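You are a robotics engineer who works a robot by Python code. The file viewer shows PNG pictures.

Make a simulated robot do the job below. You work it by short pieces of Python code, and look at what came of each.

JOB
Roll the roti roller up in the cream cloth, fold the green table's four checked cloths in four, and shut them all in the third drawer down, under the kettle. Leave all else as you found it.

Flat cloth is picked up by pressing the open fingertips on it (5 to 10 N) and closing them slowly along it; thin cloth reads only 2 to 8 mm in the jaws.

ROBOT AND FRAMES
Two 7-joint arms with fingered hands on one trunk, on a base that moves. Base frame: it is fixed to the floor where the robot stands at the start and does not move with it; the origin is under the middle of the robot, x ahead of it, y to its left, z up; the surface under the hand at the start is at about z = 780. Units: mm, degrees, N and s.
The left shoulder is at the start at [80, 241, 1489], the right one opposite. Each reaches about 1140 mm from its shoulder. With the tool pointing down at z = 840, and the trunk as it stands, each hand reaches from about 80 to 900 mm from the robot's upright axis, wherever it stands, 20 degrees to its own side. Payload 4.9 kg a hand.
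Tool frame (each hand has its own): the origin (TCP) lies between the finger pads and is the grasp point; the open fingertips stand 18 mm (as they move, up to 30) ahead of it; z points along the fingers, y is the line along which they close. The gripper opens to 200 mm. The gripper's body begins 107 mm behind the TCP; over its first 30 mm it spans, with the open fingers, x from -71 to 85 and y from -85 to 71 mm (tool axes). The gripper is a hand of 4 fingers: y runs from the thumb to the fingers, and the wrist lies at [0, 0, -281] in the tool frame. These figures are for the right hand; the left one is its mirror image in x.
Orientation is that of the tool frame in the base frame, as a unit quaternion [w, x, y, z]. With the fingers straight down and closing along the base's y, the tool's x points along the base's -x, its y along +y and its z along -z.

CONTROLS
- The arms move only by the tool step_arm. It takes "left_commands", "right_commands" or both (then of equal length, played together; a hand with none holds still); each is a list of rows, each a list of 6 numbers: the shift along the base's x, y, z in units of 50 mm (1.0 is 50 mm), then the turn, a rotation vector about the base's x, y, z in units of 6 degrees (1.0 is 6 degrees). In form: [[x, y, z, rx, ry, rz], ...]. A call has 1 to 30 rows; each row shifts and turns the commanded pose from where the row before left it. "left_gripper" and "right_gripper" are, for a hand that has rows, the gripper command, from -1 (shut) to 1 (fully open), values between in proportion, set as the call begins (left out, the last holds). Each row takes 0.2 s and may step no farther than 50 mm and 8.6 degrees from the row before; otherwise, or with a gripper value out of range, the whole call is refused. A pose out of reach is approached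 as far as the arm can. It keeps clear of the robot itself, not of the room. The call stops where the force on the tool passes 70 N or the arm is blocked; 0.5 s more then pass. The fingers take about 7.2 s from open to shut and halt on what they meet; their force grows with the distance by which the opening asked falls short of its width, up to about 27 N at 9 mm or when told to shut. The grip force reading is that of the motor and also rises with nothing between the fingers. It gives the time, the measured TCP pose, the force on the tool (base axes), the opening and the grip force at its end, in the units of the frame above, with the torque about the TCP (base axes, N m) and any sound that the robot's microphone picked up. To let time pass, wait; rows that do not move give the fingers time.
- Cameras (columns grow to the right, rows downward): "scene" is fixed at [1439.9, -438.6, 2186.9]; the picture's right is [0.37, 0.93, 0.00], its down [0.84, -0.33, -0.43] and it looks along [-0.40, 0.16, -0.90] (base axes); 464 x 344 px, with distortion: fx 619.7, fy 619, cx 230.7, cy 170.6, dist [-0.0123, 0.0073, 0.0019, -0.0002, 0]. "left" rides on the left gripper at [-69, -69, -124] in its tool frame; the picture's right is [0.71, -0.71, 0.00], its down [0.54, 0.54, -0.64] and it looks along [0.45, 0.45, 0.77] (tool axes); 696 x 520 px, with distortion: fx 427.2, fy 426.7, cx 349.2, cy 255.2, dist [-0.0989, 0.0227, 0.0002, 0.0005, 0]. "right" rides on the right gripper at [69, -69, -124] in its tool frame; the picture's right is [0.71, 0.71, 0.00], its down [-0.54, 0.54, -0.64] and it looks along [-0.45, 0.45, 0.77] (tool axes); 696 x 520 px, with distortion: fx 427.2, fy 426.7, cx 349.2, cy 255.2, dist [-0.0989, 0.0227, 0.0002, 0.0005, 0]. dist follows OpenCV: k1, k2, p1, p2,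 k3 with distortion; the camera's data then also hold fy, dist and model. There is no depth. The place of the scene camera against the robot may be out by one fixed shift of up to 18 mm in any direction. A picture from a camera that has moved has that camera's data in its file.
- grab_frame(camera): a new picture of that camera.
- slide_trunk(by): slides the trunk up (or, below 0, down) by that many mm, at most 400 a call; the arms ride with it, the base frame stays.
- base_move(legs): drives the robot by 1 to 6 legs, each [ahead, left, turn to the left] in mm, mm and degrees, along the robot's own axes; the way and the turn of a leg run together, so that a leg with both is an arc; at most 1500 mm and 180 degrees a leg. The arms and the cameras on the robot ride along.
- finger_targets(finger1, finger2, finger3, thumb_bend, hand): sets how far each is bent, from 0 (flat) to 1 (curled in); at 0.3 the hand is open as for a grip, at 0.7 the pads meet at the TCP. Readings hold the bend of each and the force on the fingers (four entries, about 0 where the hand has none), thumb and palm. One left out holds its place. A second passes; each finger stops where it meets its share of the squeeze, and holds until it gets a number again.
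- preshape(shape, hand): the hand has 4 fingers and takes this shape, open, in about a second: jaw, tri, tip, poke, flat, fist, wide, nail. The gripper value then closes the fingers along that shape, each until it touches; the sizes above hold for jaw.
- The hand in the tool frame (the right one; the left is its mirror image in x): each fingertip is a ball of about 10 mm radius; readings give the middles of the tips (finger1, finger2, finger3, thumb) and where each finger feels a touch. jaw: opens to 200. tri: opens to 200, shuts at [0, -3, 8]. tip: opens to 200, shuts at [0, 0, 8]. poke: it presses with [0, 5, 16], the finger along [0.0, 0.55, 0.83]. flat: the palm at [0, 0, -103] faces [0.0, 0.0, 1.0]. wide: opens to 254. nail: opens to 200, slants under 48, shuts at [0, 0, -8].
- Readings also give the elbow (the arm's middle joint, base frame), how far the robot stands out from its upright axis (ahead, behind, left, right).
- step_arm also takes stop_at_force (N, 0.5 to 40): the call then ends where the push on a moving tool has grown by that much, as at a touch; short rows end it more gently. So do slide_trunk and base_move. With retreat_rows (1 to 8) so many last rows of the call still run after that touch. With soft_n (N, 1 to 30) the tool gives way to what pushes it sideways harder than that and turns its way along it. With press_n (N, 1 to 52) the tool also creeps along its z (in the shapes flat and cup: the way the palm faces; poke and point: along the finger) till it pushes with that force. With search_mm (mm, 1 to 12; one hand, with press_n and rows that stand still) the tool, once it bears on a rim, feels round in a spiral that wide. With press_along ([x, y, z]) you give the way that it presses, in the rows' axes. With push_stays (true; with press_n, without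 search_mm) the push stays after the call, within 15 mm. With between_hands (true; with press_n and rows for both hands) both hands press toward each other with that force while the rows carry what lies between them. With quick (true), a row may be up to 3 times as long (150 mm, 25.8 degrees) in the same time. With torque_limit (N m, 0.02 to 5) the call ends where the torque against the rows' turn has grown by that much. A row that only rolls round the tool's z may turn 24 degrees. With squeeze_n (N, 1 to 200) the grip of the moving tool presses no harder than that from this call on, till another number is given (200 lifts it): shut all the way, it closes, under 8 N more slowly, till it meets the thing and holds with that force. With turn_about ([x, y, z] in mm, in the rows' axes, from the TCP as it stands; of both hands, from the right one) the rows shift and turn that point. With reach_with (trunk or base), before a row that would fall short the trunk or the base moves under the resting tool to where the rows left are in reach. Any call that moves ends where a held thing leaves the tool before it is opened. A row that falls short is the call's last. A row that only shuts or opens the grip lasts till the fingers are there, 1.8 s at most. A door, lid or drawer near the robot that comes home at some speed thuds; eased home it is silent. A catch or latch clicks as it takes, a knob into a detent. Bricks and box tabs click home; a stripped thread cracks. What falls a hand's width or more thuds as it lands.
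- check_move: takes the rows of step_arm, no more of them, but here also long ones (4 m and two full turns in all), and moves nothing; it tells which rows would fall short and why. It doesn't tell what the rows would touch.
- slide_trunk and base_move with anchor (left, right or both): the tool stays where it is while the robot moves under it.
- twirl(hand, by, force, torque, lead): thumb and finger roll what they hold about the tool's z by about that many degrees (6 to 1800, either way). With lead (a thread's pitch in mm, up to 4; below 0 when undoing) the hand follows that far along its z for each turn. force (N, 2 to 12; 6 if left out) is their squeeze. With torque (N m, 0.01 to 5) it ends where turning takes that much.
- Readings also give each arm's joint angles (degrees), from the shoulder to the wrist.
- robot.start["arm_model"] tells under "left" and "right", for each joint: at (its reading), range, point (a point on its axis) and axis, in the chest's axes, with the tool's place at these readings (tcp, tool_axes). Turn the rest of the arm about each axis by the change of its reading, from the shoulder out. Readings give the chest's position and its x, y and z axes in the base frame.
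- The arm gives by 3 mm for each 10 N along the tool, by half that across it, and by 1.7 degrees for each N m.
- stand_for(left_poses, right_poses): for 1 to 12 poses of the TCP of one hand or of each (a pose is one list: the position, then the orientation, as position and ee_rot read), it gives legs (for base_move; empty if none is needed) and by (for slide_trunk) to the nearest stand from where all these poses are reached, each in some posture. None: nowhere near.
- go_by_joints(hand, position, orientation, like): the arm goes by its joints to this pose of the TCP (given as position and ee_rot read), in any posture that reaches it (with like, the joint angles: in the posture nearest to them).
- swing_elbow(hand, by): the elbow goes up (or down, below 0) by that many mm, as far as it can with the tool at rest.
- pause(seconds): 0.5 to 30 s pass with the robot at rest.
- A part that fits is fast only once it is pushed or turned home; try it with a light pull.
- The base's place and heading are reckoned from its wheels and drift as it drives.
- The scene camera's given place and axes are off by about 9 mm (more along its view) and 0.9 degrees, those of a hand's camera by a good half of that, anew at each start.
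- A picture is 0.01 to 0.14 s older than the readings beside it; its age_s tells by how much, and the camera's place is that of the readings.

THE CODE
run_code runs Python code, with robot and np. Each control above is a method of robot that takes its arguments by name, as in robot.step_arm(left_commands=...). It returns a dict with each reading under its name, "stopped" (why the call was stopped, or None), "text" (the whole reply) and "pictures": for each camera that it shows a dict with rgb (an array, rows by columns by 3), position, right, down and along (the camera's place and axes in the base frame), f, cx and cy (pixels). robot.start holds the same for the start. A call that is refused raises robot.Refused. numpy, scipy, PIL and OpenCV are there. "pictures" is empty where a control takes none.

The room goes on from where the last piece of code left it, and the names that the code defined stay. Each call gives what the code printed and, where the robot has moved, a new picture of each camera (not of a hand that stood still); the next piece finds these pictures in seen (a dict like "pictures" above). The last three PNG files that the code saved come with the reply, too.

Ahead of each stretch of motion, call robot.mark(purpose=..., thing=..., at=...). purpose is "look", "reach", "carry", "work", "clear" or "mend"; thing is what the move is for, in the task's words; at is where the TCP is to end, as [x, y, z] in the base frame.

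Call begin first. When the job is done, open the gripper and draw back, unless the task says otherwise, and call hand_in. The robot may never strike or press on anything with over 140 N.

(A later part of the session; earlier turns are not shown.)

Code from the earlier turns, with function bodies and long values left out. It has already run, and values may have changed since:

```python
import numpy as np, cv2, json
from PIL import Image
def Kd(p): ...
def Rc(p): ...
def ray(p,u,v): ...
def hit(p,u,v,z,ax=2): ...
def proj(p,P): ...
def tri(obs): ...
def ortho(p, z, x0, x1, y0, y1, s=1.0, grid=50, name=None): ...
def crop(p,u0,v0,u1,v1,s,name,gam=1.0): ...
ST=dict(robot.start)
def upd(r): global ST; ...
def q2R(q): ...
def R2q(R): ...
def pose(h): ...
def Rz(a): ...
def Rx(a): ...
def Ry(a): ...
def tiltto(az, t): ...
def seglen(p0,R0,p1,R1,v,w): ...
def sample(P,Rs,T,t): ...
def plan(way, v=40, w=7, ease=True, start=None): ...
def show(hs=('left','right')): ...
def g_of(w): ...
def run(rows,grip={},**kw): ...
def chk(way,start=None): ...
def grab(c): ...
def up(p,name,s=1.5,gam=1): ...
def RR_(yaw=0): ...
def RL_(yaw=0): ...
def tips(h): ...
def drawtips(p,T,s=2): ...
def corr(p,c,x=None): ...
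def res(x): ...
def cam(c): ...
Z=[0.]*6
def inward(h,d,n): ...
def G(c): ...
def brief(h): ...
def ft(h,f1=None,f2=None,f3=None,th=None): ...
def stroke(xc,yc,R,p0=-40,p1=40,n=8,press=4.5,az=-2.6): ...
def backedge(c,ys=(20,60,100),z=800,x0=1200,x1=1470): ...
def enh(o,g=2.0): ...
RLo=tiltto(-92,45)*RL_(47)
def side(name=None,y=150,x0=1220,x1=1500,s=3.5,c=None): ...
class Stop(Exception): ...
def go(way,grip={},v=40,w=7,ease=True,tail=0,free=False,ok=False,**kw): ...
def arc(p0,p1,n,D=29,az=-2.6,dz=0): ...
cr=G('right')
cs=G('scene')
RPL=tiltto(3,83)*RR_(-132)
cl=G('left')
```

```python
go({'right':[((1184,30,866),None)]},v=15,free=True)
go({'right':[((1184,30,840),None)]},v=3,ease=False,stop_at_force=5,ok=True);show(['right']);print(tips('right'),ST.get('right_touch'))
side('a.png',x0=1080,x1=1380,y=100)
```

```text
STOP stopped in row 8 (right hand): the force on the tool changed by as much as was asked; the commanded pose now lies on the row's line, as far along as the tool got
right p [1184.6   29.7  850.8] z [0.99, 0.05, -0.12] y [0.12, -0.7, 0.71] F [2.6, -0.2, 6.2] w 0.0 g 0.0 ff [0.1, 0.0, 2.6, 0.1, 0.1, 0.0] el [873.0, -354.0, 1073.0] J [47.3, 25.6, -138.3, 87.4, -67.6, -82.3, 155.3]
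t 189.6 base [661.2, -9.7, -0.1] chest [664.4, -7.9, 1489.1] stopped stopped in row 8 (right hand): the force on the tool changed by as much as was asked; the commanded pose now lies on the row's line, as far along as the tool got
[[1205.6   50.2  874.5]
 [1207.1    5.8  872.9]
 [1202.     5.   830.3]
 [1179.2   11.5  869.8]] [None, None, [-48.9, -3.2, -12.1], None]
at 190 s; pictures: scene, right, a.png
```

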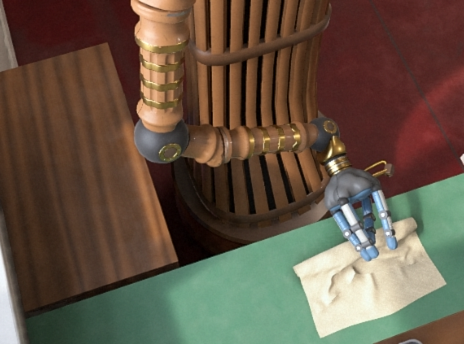

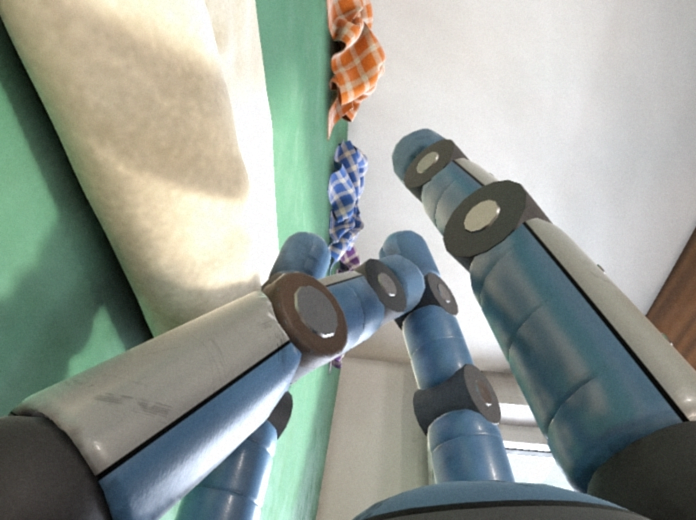

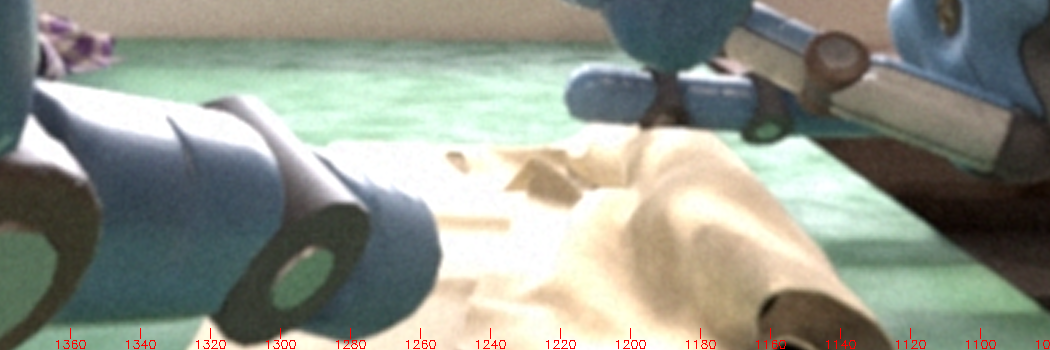

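```python
d3=np.array([np.cos(np.radians(3)),np.sin(np.radians(3)),0])
def slide(L,n,dz=0,press=5):
    r=run({'right':[[float(x) for x in (d3*L+[0,0,dz])/n/50]+[0,0,0]]*n},press_n=press,press_along=[0,0,-1])
    p,R=pose('right');t=r.get('right_touch');print(p,ST['right_wrist_force'],ST['right_finger forces'],t,[p+R.apply(x) for x in (t or []) if x is not None],r['stopped'])
robot.mark(purpose='work',thing='roti roller in the cream cloth',at=[1134,27,850])
slide(-50,6);fr=[side(x0=1080,x1=1380,y=140)]
robot.mark(purpose='work',thing='roti roller in the cream cloth',at=[1254,33,851])
slide(120,12);fr.append(side(x0=1080,x1=1380,y=140))
Image.fromarray(np.vstack(fr)).save('a.png')
```

```text
[1134.8   27.5  851.5] [3.0, 1.2, 3.0] [0.0, 0.0, 0.0, 0.0, 0.1, 0.0] None [] None
[1255.1   33.4  856.3] [2.1, -1.2, 14.9] [0.0, 0.0, 5.4, 0.0, 0.0, 0.0] [None, None, [-59.0, -7.1, -48.0], None] [array([1203.1,   -6.9,  817.4])] None
at 194 s; pictures: scene, right, a.png
```

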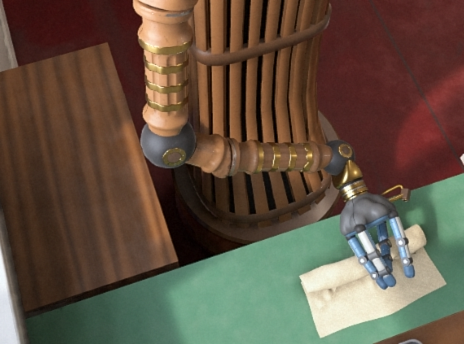

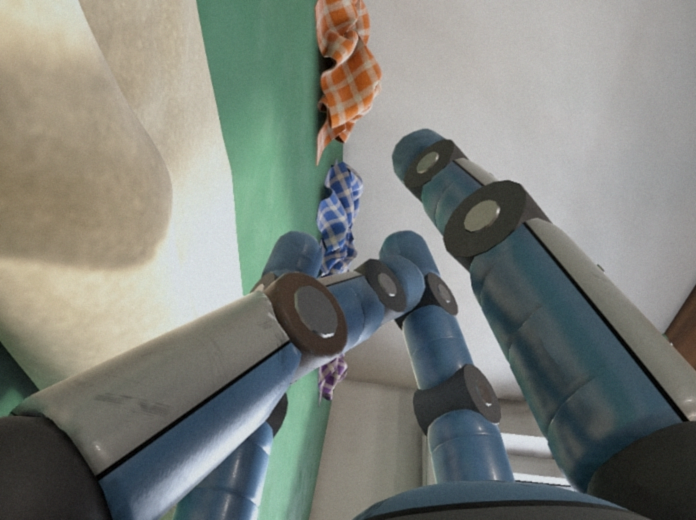

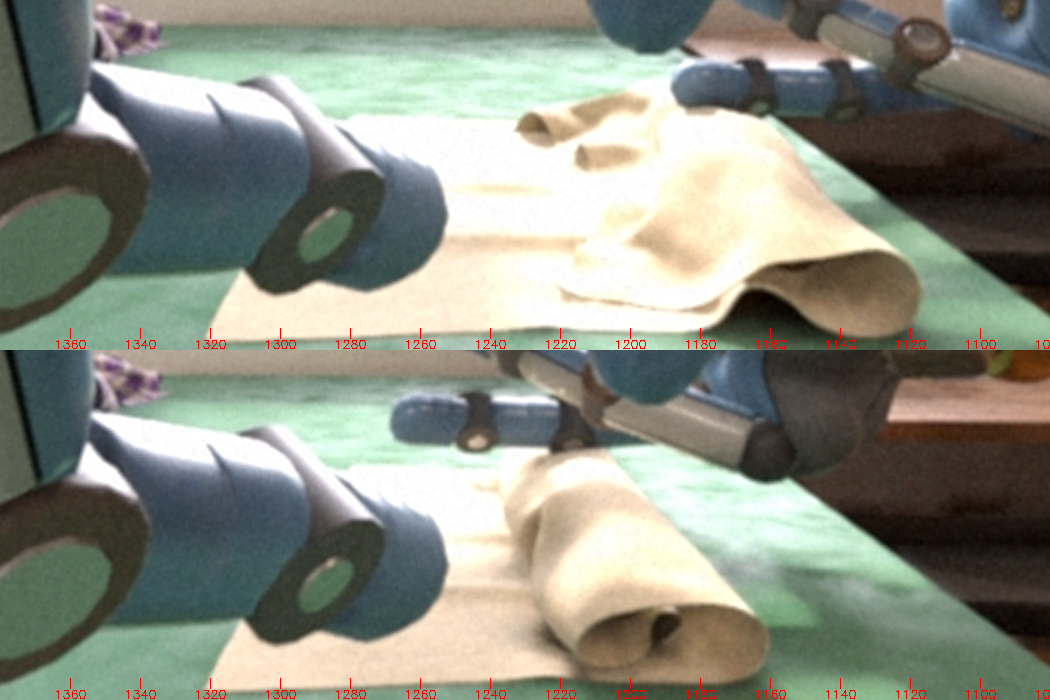

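```python
robot.mark(purpose='work',thing='roti roller in the cream cloth',at=[1335,37,857])
slide(80,9,dz=1);side('a.png',x0=1080,x1=1380,y=140)
crop(grab('scene'),280,190,464,344,5,'b.png',1.4)
```

```text
[1335.    38.2  857. ] [1.4, 0.2, 1.8] [0.0, 0.0, 0.0, 0.1, 0.1, 0.0] None [] None
at 197 s; pictures: scene, right, a.png, b.png
```

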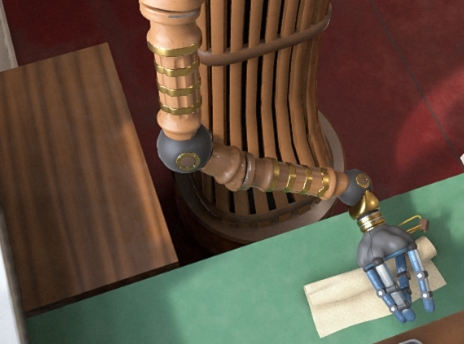

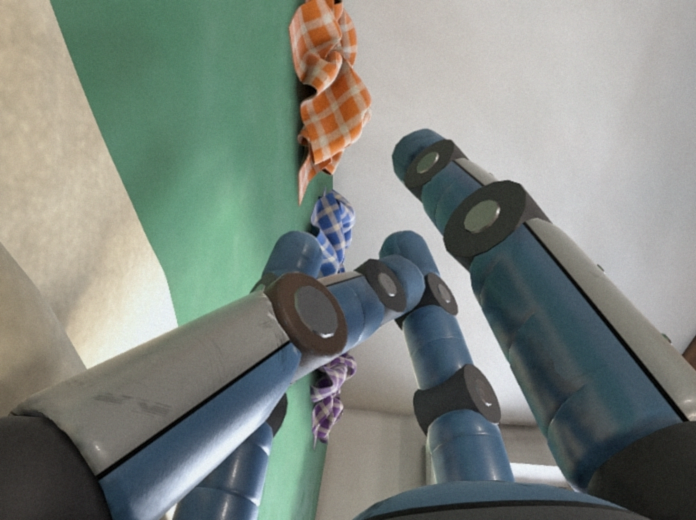

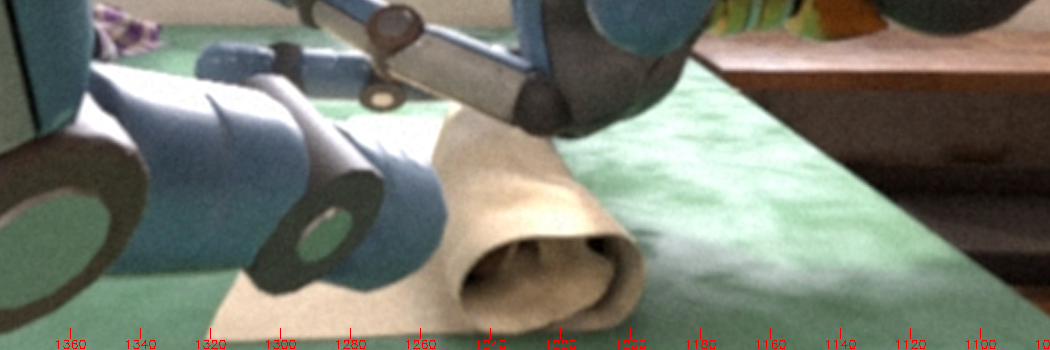

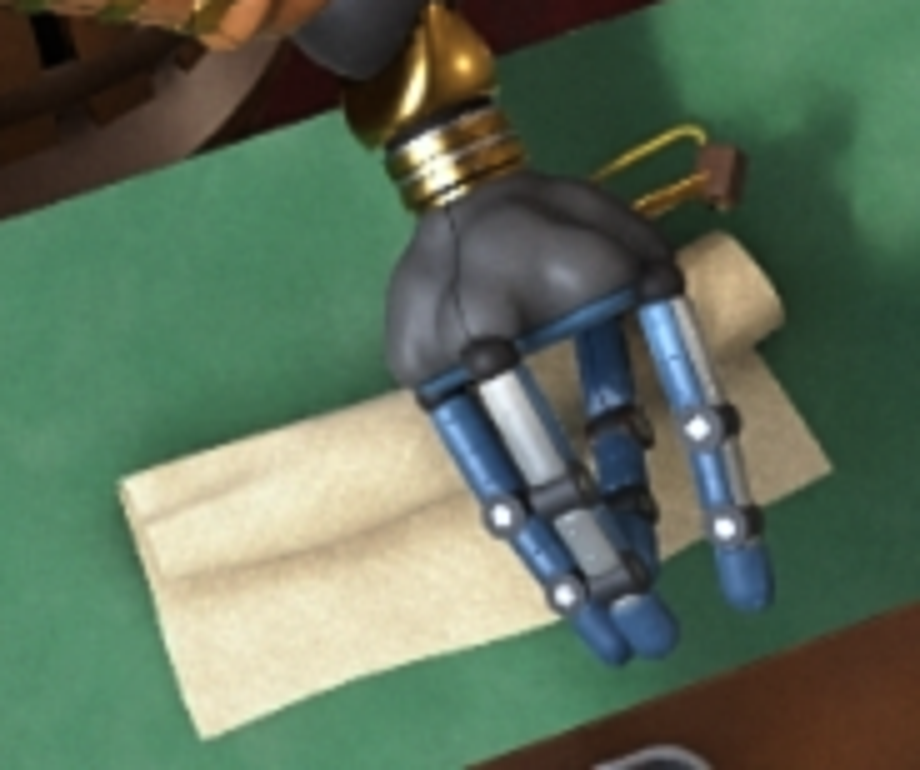

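```python
robot.mark(purpose='work',thing='roti roller in the cream cloth',at=[1228,32,852])
go({'right':[((1330,38,874),None),((1236,33,874),None),((1228,32,862),None)]},v=30,free=True);fr=[side(x0=1080,x1=1380,y=140)]
go({'right':[((1228,32,840),None)]},v=3,ease=False,stop_at_force=5,ok=True);p,R=pose('right');print(p,ST['right_wrist_force'],[p+R.apply(x) for x in ST['right_touch'] if x is not None]);fr.append(side(x0=1080,x1=1380,y=140))
Image.fromarray(np.vstack(fr)).save('a.png')
```

```text
STOP stopped in row 8 (right hand): the force on the tool changed by as much as was asked; the commanded pose now lies on the row's line, as far along as the tool got
[1228.6   31.8  845.9] [2.2, 0.0, 4.9] [array([1236.1,    6.8,  816.3])]
at 201 s; pictures: scene, right, a.png
```

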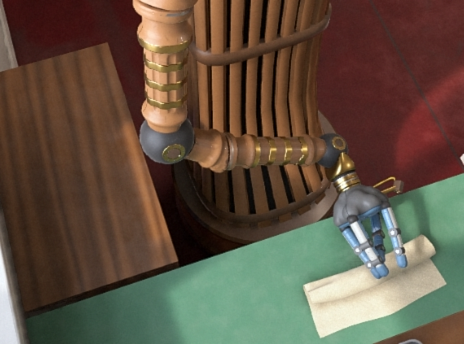

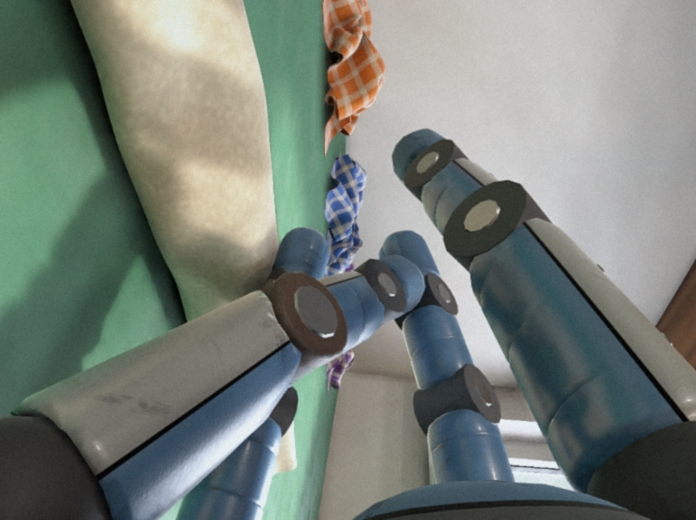

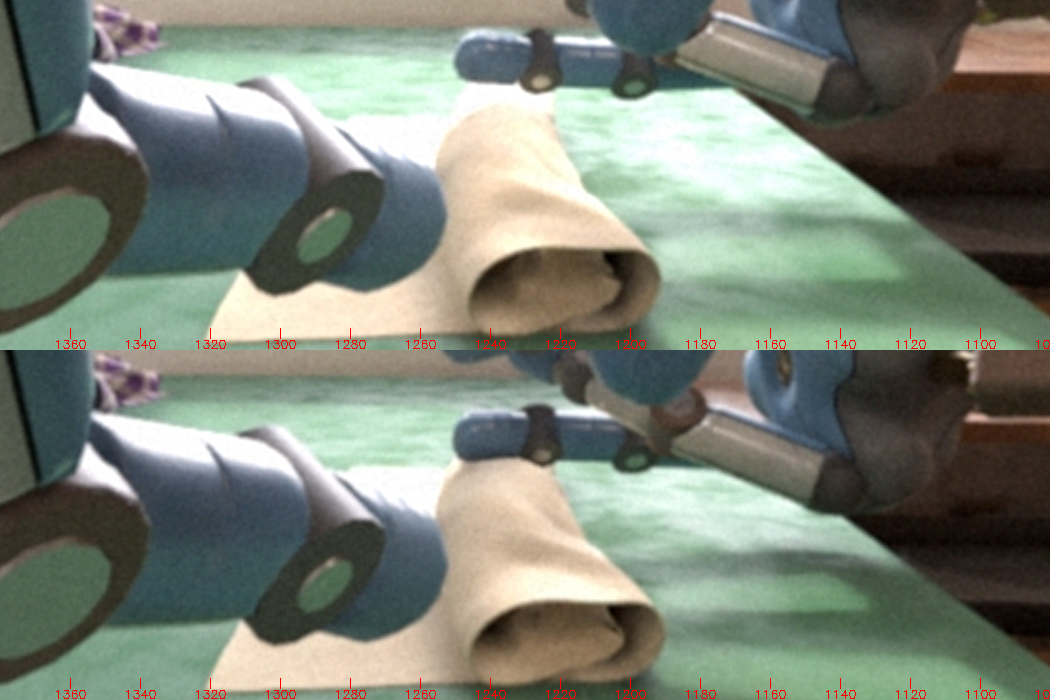

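```python
robot.mark(purpose='work',thing='roti roller in the cream cloth',at=[1398,41,856])
slide(170,17,dz=6,press=6);side('a.png',x0=1120,x1=1420,y=140)
crop(grab('scene'),280,190,464,344,5,'b.png',1.4)
```

```text
[1398.2   40.4  859.8] [0.7, 0.4, 1.7] [0.0, 0.0, 0.0, 0.0, 0.0, 0.1] None [] None
at 206 s; pictures: scene, right, a.png, b.png
```

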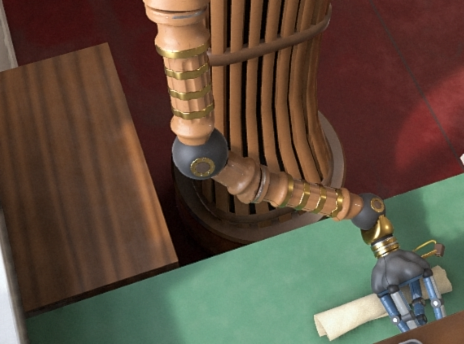

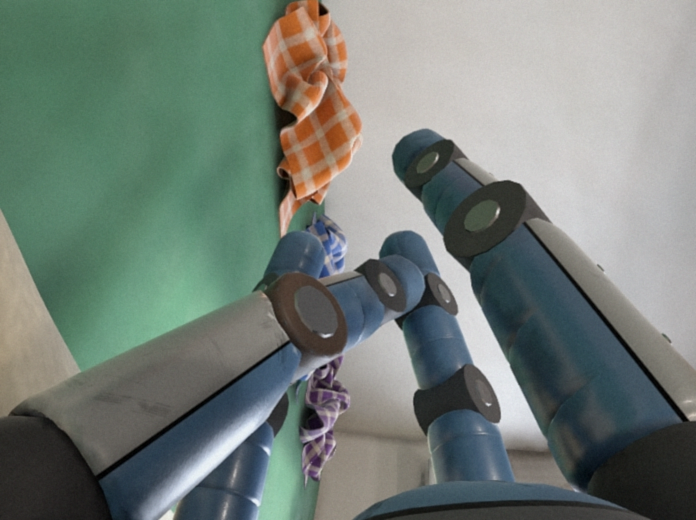

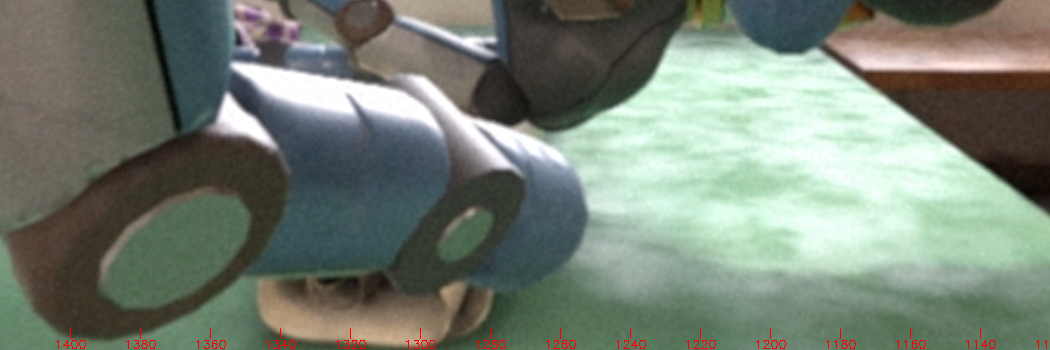

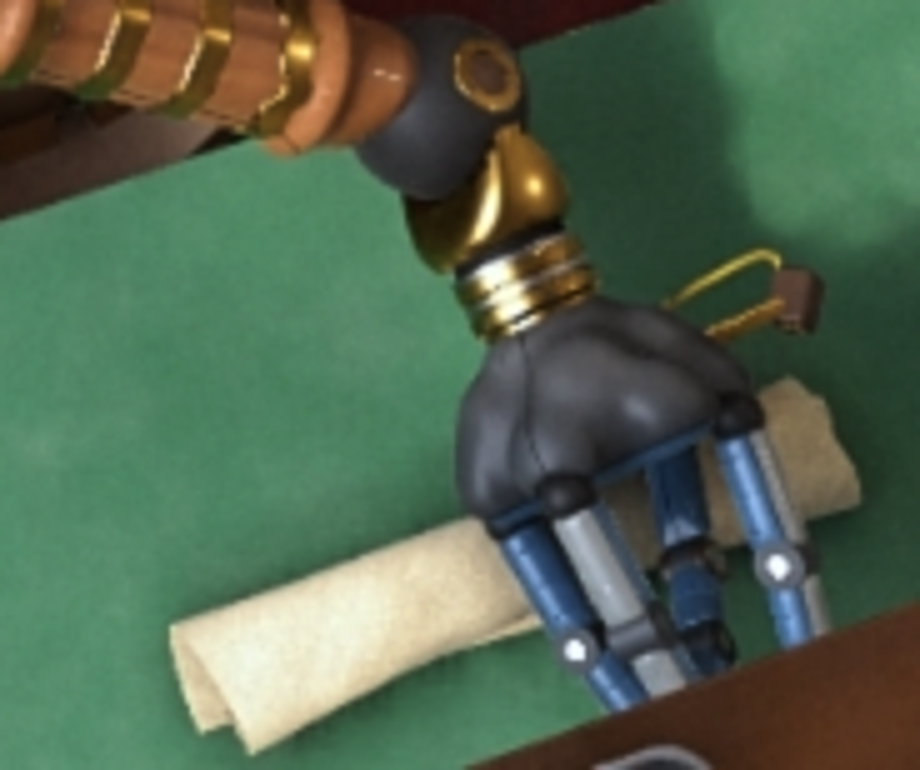

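```python
robot.mark(purpose='clear',thing='roti roller in the cream cloth',at=[1312,3,900])
go({'right':[((1390,38,890),None),((1345,15,915),tiltto(3,40)*RR_(-132)),((1312,3,905),RR_(-132))],'left':[((1260,265,885),None),((1300,275,920),tiltto(-92,20)*RL_(20)),((1340,280,950),RL_(0))]},v=22,w=7.5,free=True)
upd(robot.preshape(shape='jaw',hand='right'));show()
cr=G('right');cs=G('scene');cl=G('left')
Image.fromarray(np.hstack([enh(ortho(cl,800,1200,1440,-200,200,1.8,20),1.5),enh(ortho(cr,800,1200,1440,-200,200,1.8,20),1.5)])).save('b.png')
```

```text
left p [1339.7  279.6  950.3] z [-0.0, -0.0, -1.0] y [-0.01, -1.0, 0.0] F [-0.5, -0.6, -0.1] w 128.9 g 0.1 ff [0.1, 0.1, 0.0, 0.0, 0.0, 0.1] el [1027.0, 540.0, 1335.0] J [52.7, 71.1, -104.1, 94.0, 69.6, -77.8, -44.4]
right p [1312.6    2.8  905.9] z [0.0, -0.0, -1.0] y [0.74, -0.67, 0.0] F [3.5, 1.1, -0.3] w 198.4 g 0.1 ff [0.0, 0.1, 0.0, 0.0, 0.0, 0.0] el [1040.0, -316.0, 1161.0] J [19.6, 41.1, -71.8, 85.6, 38.7, -98.0, 96.0]
t 210.3 base [661.1, -9.7, -0.1] chest [667.7, -8.2, 1489.2] stopped None
at 210 s; pictures: scene, right, left, b.png
```

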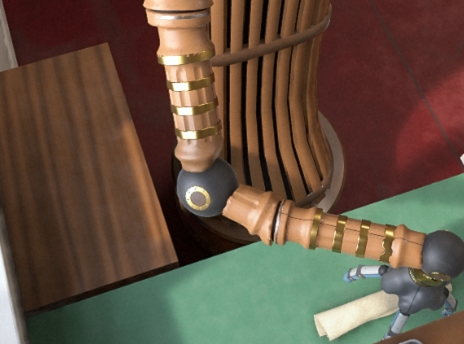

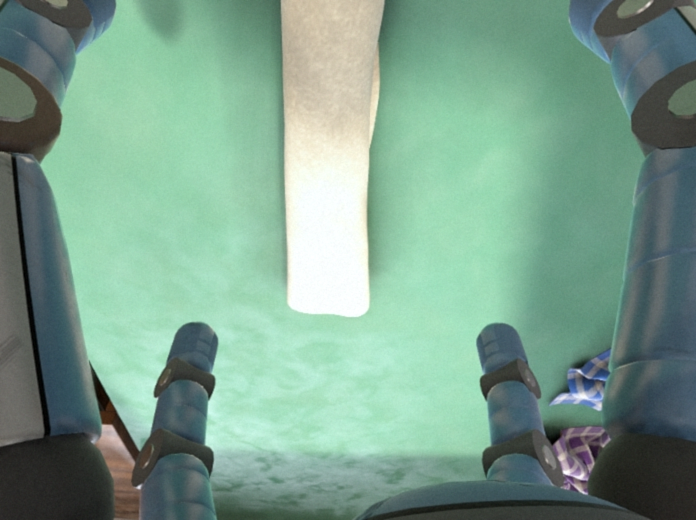

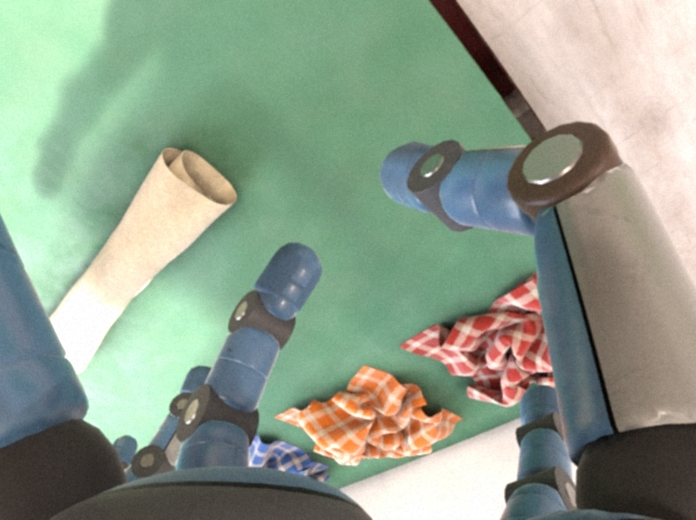

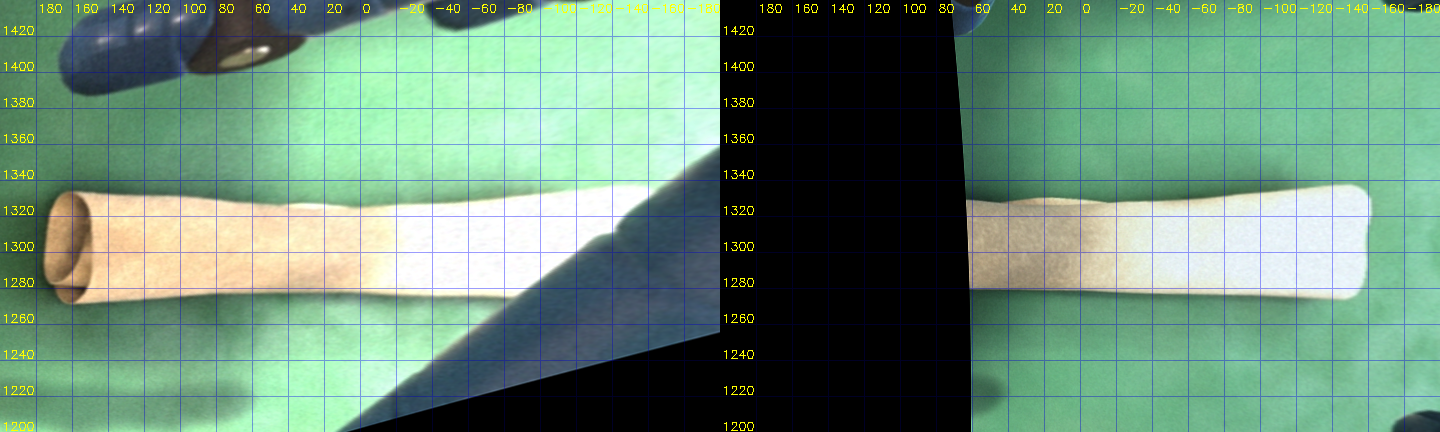

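```python
robot.mark(purpose='reach',thing='roti roller in the cream cloth',at=[1302,0,805])
go({'right':[((1302,0,850),RR_(-135)),((1302,0,805),None)]},grip={'right':112},v=8,free=True);brief('right')
run({'right':[Z]*2},grip={'right':0},squeeze_n=18);brief('right');print(ST['right_finger forces'],tips('right'))
```

```text
right 213.4 [1301.5, 0.5, 804.7] F [-0.2, 0.4, 0.3] w 111.2 g 0.1 b [0.48, 0.48, 0.48, 0.48] tips [[65.5, 7.5], [66.2, 8.0], [-65.4, 8.0], [-66.4, 8.4]] 
right 216.7 [1301.6, -0.0, 803.9] F [1.7, 0.4, 0.8] w 47.2 g 18.4 b [0.61, 0.62, 0.63, 0.61] tips [[31.9, 6.8], [30.8, 5.8], [-29.0, 5.8], [-30.8, 8.1]] 
[0.3, 0.4, 0.6, 0.1, 0.9, 0.0] [[1330.8   15.9  797.1]
 [1327.3  -17.9  798. ]
 [1276.1  -15.5  798.1]
 [1279.2   21.1  795.9]]
at 217 s; pictures: scene, right
```

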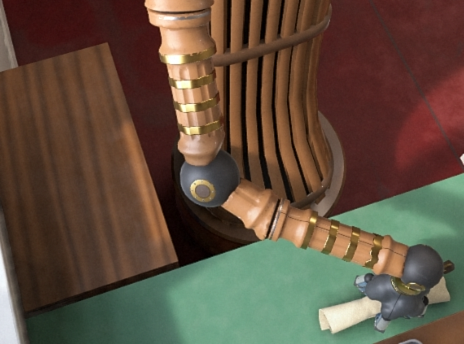

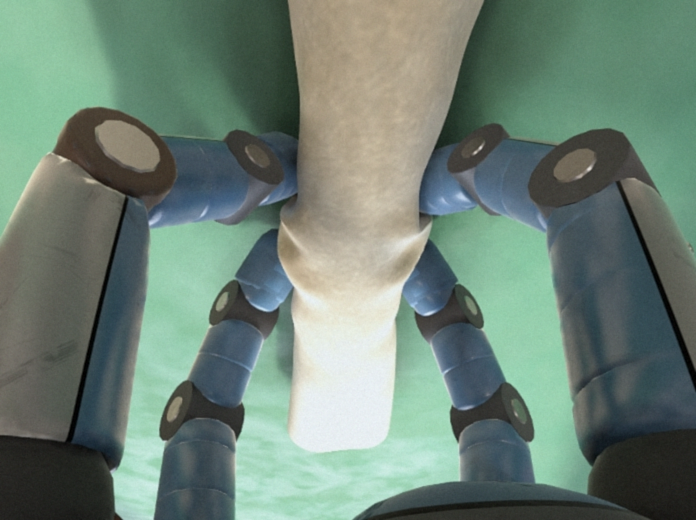

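```python
robot.mark(purpose='carry',thing='roti roller in the cream cloth',at=[1165,-500,805])
go({'right':[((1290,-15,818),None),((1225,-470,818),None),((1200,-500,811),None),((1165,-500,805),None)]},v=26);brief('right');print(ST['right_finger forces'])
```

```text
right 222.4 [1164.9, -501.5, 806.1] F [2.4, 0.4, -0.4] w 46.8 g 18.6 b [0.62, 0.62, 0.63, 0.61] tips [[32.0, 6.0], [30.1, 5.3], [-29.0, 5.8], [-30.8, 8.1]] 
[0.2, 0.3, 0.7, 0.1, 0.9, 0.0]
at 222 s; pictures: scene, right
```

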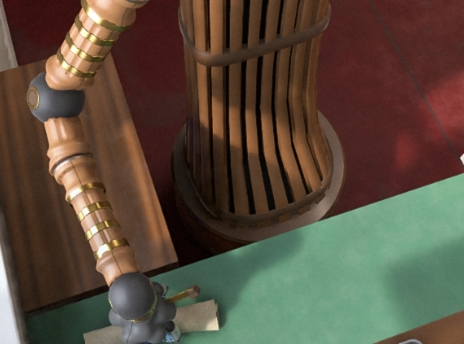

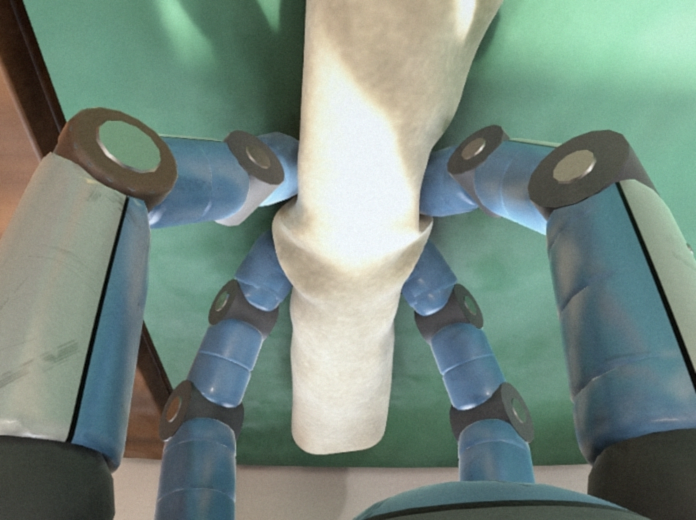

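```python
robot.mark(purpose='clear',thing='roti roller in the cream cloth',at=[1165,-500,870])
run({'right':[Z]},grip={'right':90},squeeze_n=200)
robot.mark(purpose='reach',thing='orange checked cloth',at=[1490,-170,920])
go({'right':[((1165,-500,870),None),((1260,-350,980),RR_(-70)),((1400,-170,1020),RR_(-5))],'left':[((1345,275,965),None),((1365,230,1000),None),((1400,160,1020),RL_(-5))]},v=35,w=8,free=True)
for h in('left','right'): upd(robot.preshape(shape='tip',hand=h))
upd(robot.base_move(legs=[[90,0,0]]));upd(robot.slide_trunk(by=-100));show()
```

```text
left p [1486.4  163.4  920. ] z [-0.0, -0.0, -1.0] y [0.09, -1.0, 0.0] F [0.0, -1.4, -0.2] w 198.7 g 0.1 ff [0.1, 0.0, 0.0, 0.1, 0.0, 0.0] el [1194.0, 458.0, 1264.0] J [37.2, 74.2, -96.1, 86.9, 74.3, -83.0, -33.3]
right p [1488.6 -167.2  920.9] z [-0.0, 0.01, -1.0] y [0.09, 1.0, 0.01] F [-0.5, 0.8, -0.7] w 199.8 g 0.2 ff [0.1, 0.0, 0.0, 0.0, 0.0, 0.1] el [1188.0, -460.0, 1219.0] J [36.0, 67.4, -88.1, 86.2, 67.3, -90.0, -35.1]
t 234.4 base [751.7, -10.0, 0.4] chest [755.5, -9.9, 1390.1] stopped None
at 234 s; pictures: scene, right, left
```

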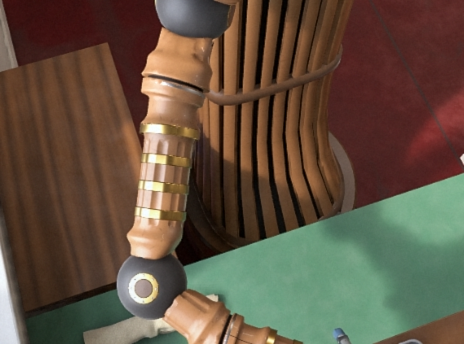

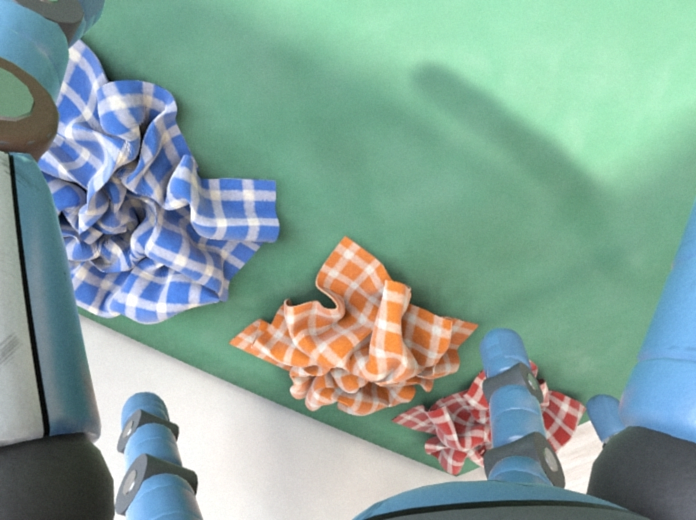

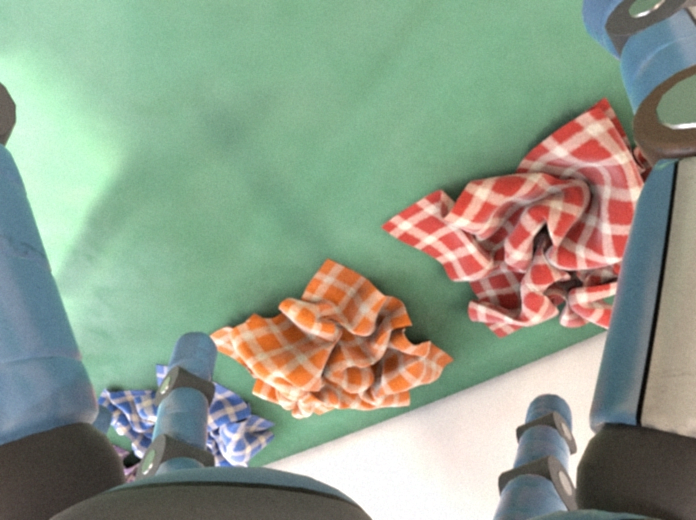

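```python
cr=cam('right');cl=cam('left');H0r,H0l=cr,cl
Image.fromarray(np.hstack([ortho(cl,783,1520,1800,-130,110,3,20),ortho(cr,783,1520,1800,-130,110,3,20)])).save('a.png')
Image.fromarray(np.hstack([ortho(cl,783,1520,1800,100,340,3,20),ortho(cr,783,1520,1800,-360,-120,3,20)])).save('b.png')
print(tri([(cr,346,235),(cl,211,334)]),tri([(cr,477,324),(cl,329,259)]),tri([(cr,392,421),(cl,383,226)]))
```

```text
(array([1578. ,  -92. ,  771.1]), array([0.3, 0.3])) (array([1574.9,   68.6,  779.9]), array([0.2, 0.2])) (array([1648. ,   89.9,  787. ]), array([67.4, 67.4]))
at 234 s; pictures: a.png, b.png
```

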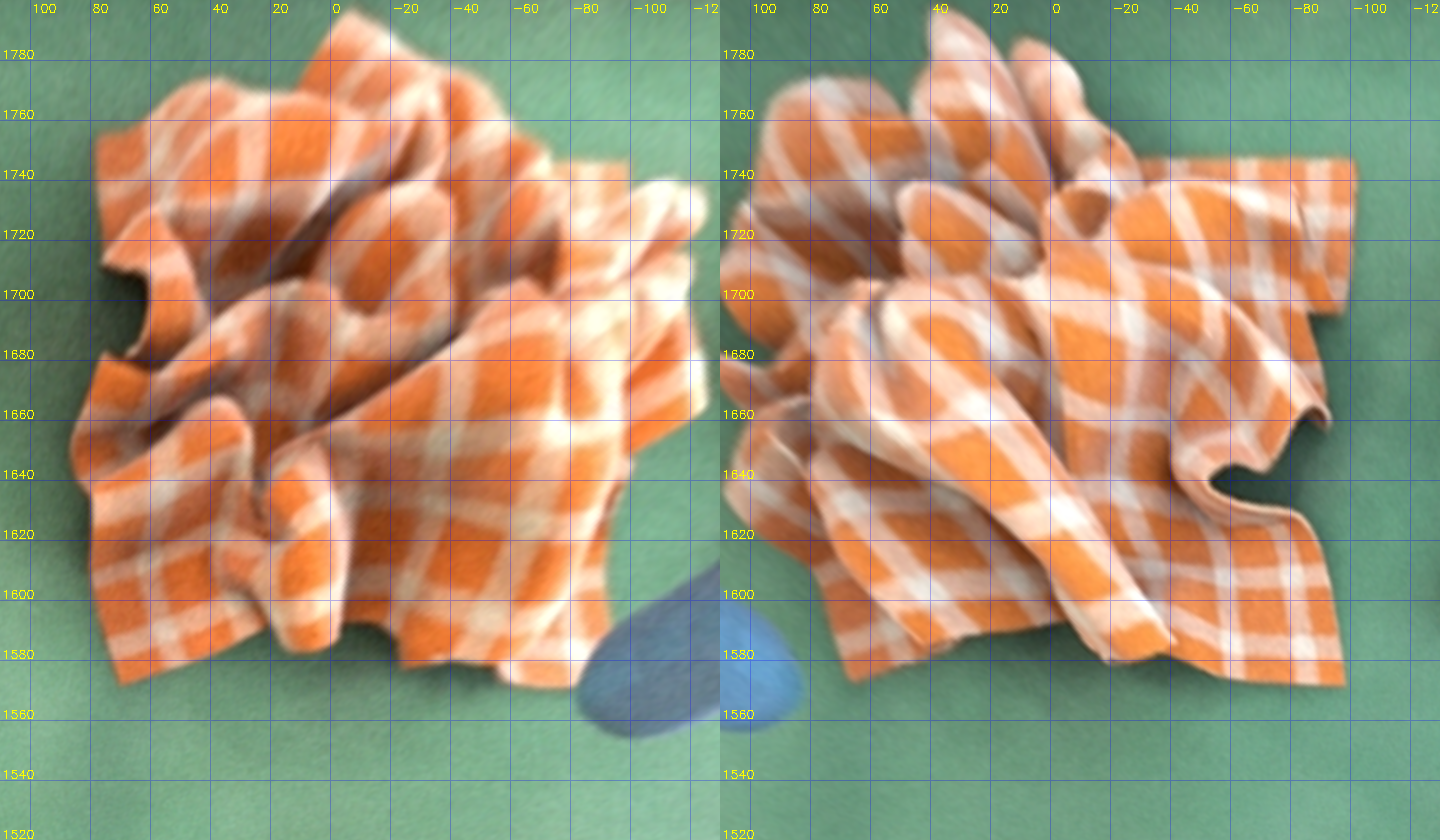

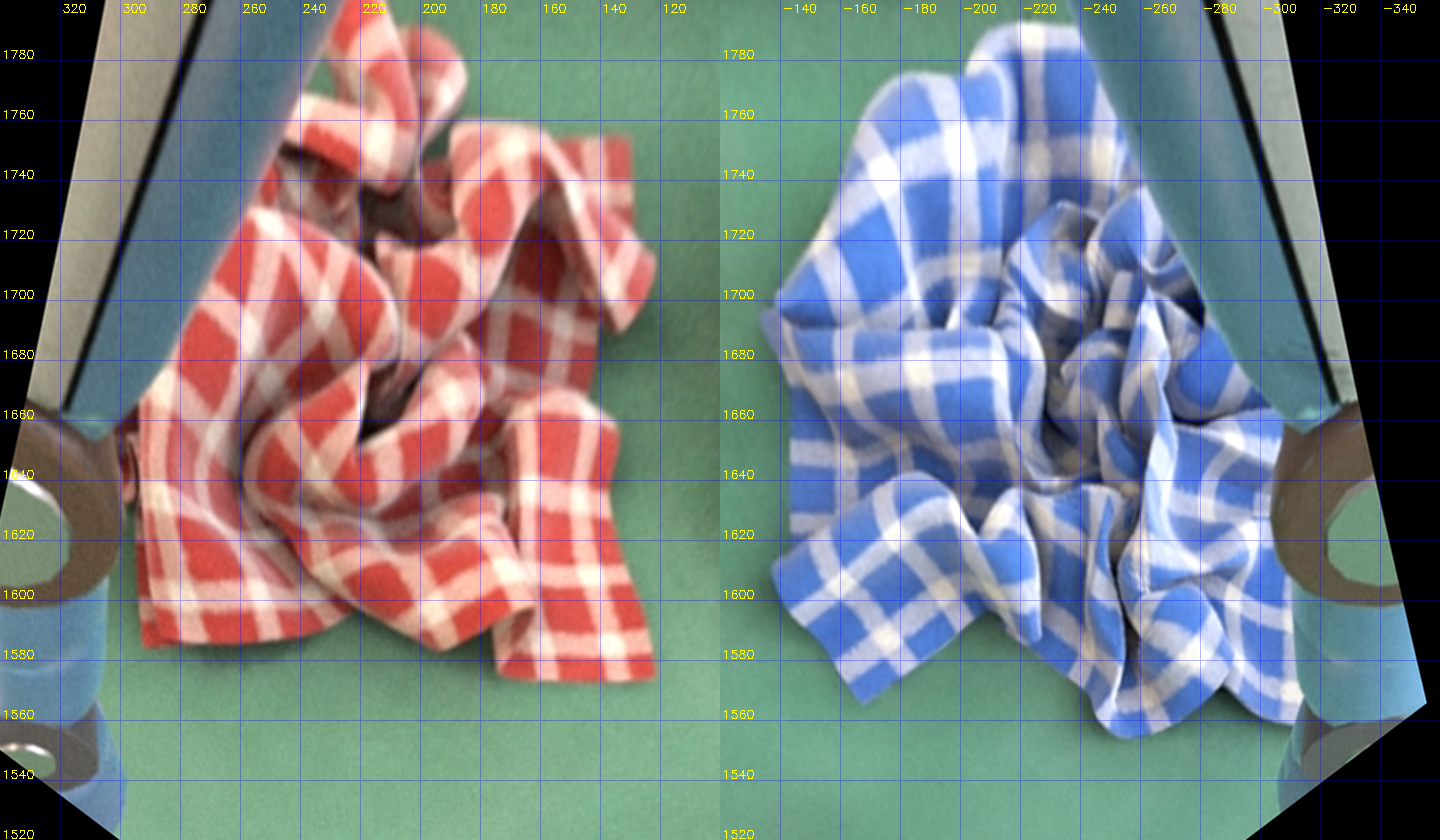

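```python
def bof(hs): return .3+(110-hs)/250.
def gap(h):
    T=np.array(ST[h+'_fingertips']);return float(np.linalg.norm(T[1]-T[3]))
def tipcrop(h,s=1.2): 
    im=grab(h)['rgb'];return cv2.resize(im[60:340,170:490] if h=='right' else im[60:340,206:526],None,fx=s,fy=s,interpolation=cv2.INTER_CUBIC)
robot.mark(purpose='reach',thing='orange checked cloth',at=[1585,-61,800])
ft('right',None,bof(28),None,bof(28));ft('left',None,bof(27),None,bof(27))
go({'right':[((1570,-75,860),tiltto(0,3)*RR_(-5)),((1585,-61,822),None)],'left':[((1540,185,895),RL_(-5)),((1560,190,880),None)]},v=25,free=True);show()
cr=G('right');Image.fromarray(ortho(cr,782,1540,1680,-140,20,5,10)).save('a.png');print(tips('right'))
```

```text
right 235.7 [1489.0, -167.0, 920.3] F [0.4, 0.0, 0.1] w 139.0 g 0.0 b [0.0, 0.48, 0.0, 0.62] tips [[145.9, -12.4], [61.8, 15.2], [-146.1, -13.4], [-40.2, 14.5]] 
left 237.0 [1486.7, 163.3, 919.1] F [-0.7, -1.3, -0.6] w 135.4 g 0.0 b [0.0, 0.5, 0.0, 0.63] tips [[-145.6, -12.7], [56.8, 14.6], [145.9, -12.9], [-29.6, 8.9]] 
left p [1560.9  189.7  879.5] z [-0.0, -0.0, -1.0] y [0.09, -1.0, 0.0] F [-0.8, -0.7, 0.1] w 135.0 g 0.0 ff [0.1, 0.0, 0.0, 0.0, 0.0, 0.1] el [1215.0, 412.0, 1253.0] J [30.5, 72.7, -94.9, 67.5, 75.6, -78.8, -45.7]
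right p [1585.4  -60.5  821.4] z [0.05, 0.0, -1.0] y [0.09, 1.0, 0.01] F [1.1, -0.1, 1.7] w 135.7 g 0.2 ff [0.1, 0.0, 0.0, 0.1, 0.0, 0.1] el [1236.0, -295.0, 1205.0] J [12.1, 65.2, -85.1, 51.5, 65.2, -75.9, -43.8]
t 239.9 base [751.6, -9.9, 0.4] chest [756.5, -9.0, 1389.5] stopped None
[[1439.7  -47.3  826.5]
 [1588.6  -30.4  813.1]
 [1730.1  -73.3  842.1]
 [1583.6  -90.2  811.4]]
at 240 s; pictures: scene, right, left, a.png
```

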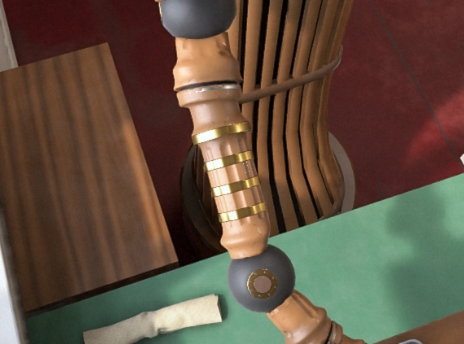

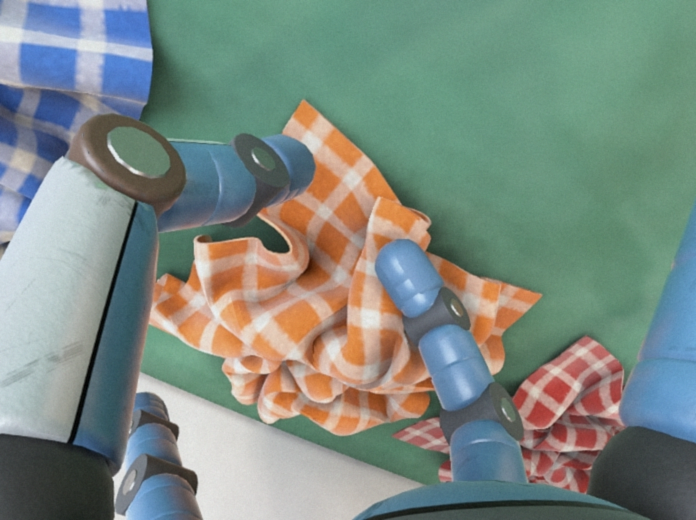

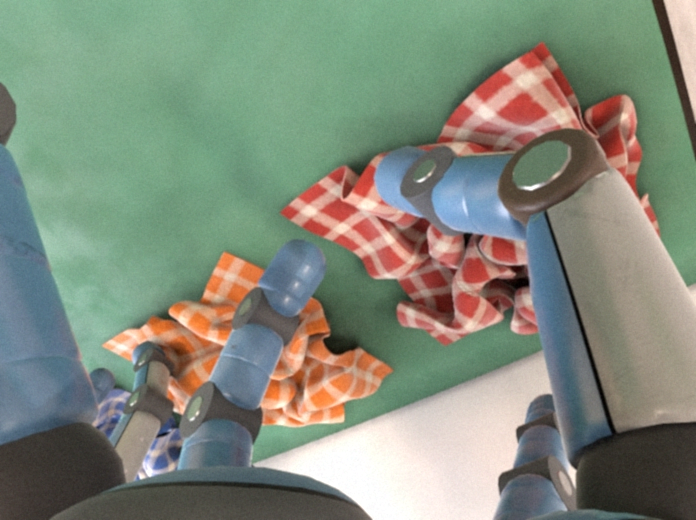

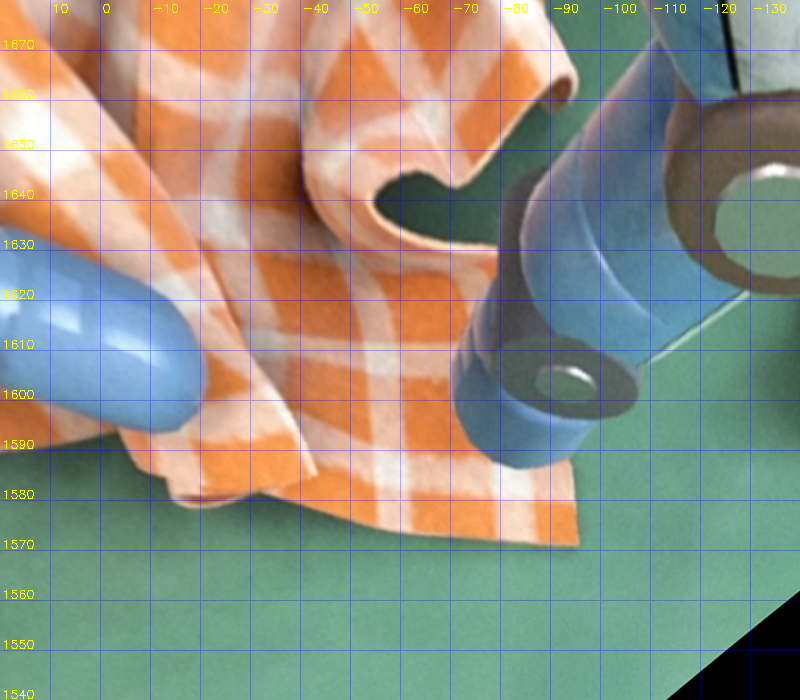

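```python
cl=cam('left');crop(cr,230,80,560,400,3,'a.png');crop(H0r,270,210,500,420,4,'b.png');crop(cl,90,230,400,440,3.5,'c.png')
print(tri([(cr,378,197),(H0r,386,281)]),tri([(cr,304,98),(cl,102,346)]),tri([(cr,543,294),(cl,223,252)]))
```

```text
(array([1578.8,  -49.4,  795.5]), array([0.3, 0.3])) (array([1571.1,  -95.4,  781.6]), array([0.6, 0.6])) (array([1572.6,   69. ,  782.2]), array([0.1, 0.1]))
at 240 s; pictures: a.png, b.png, c.png
```

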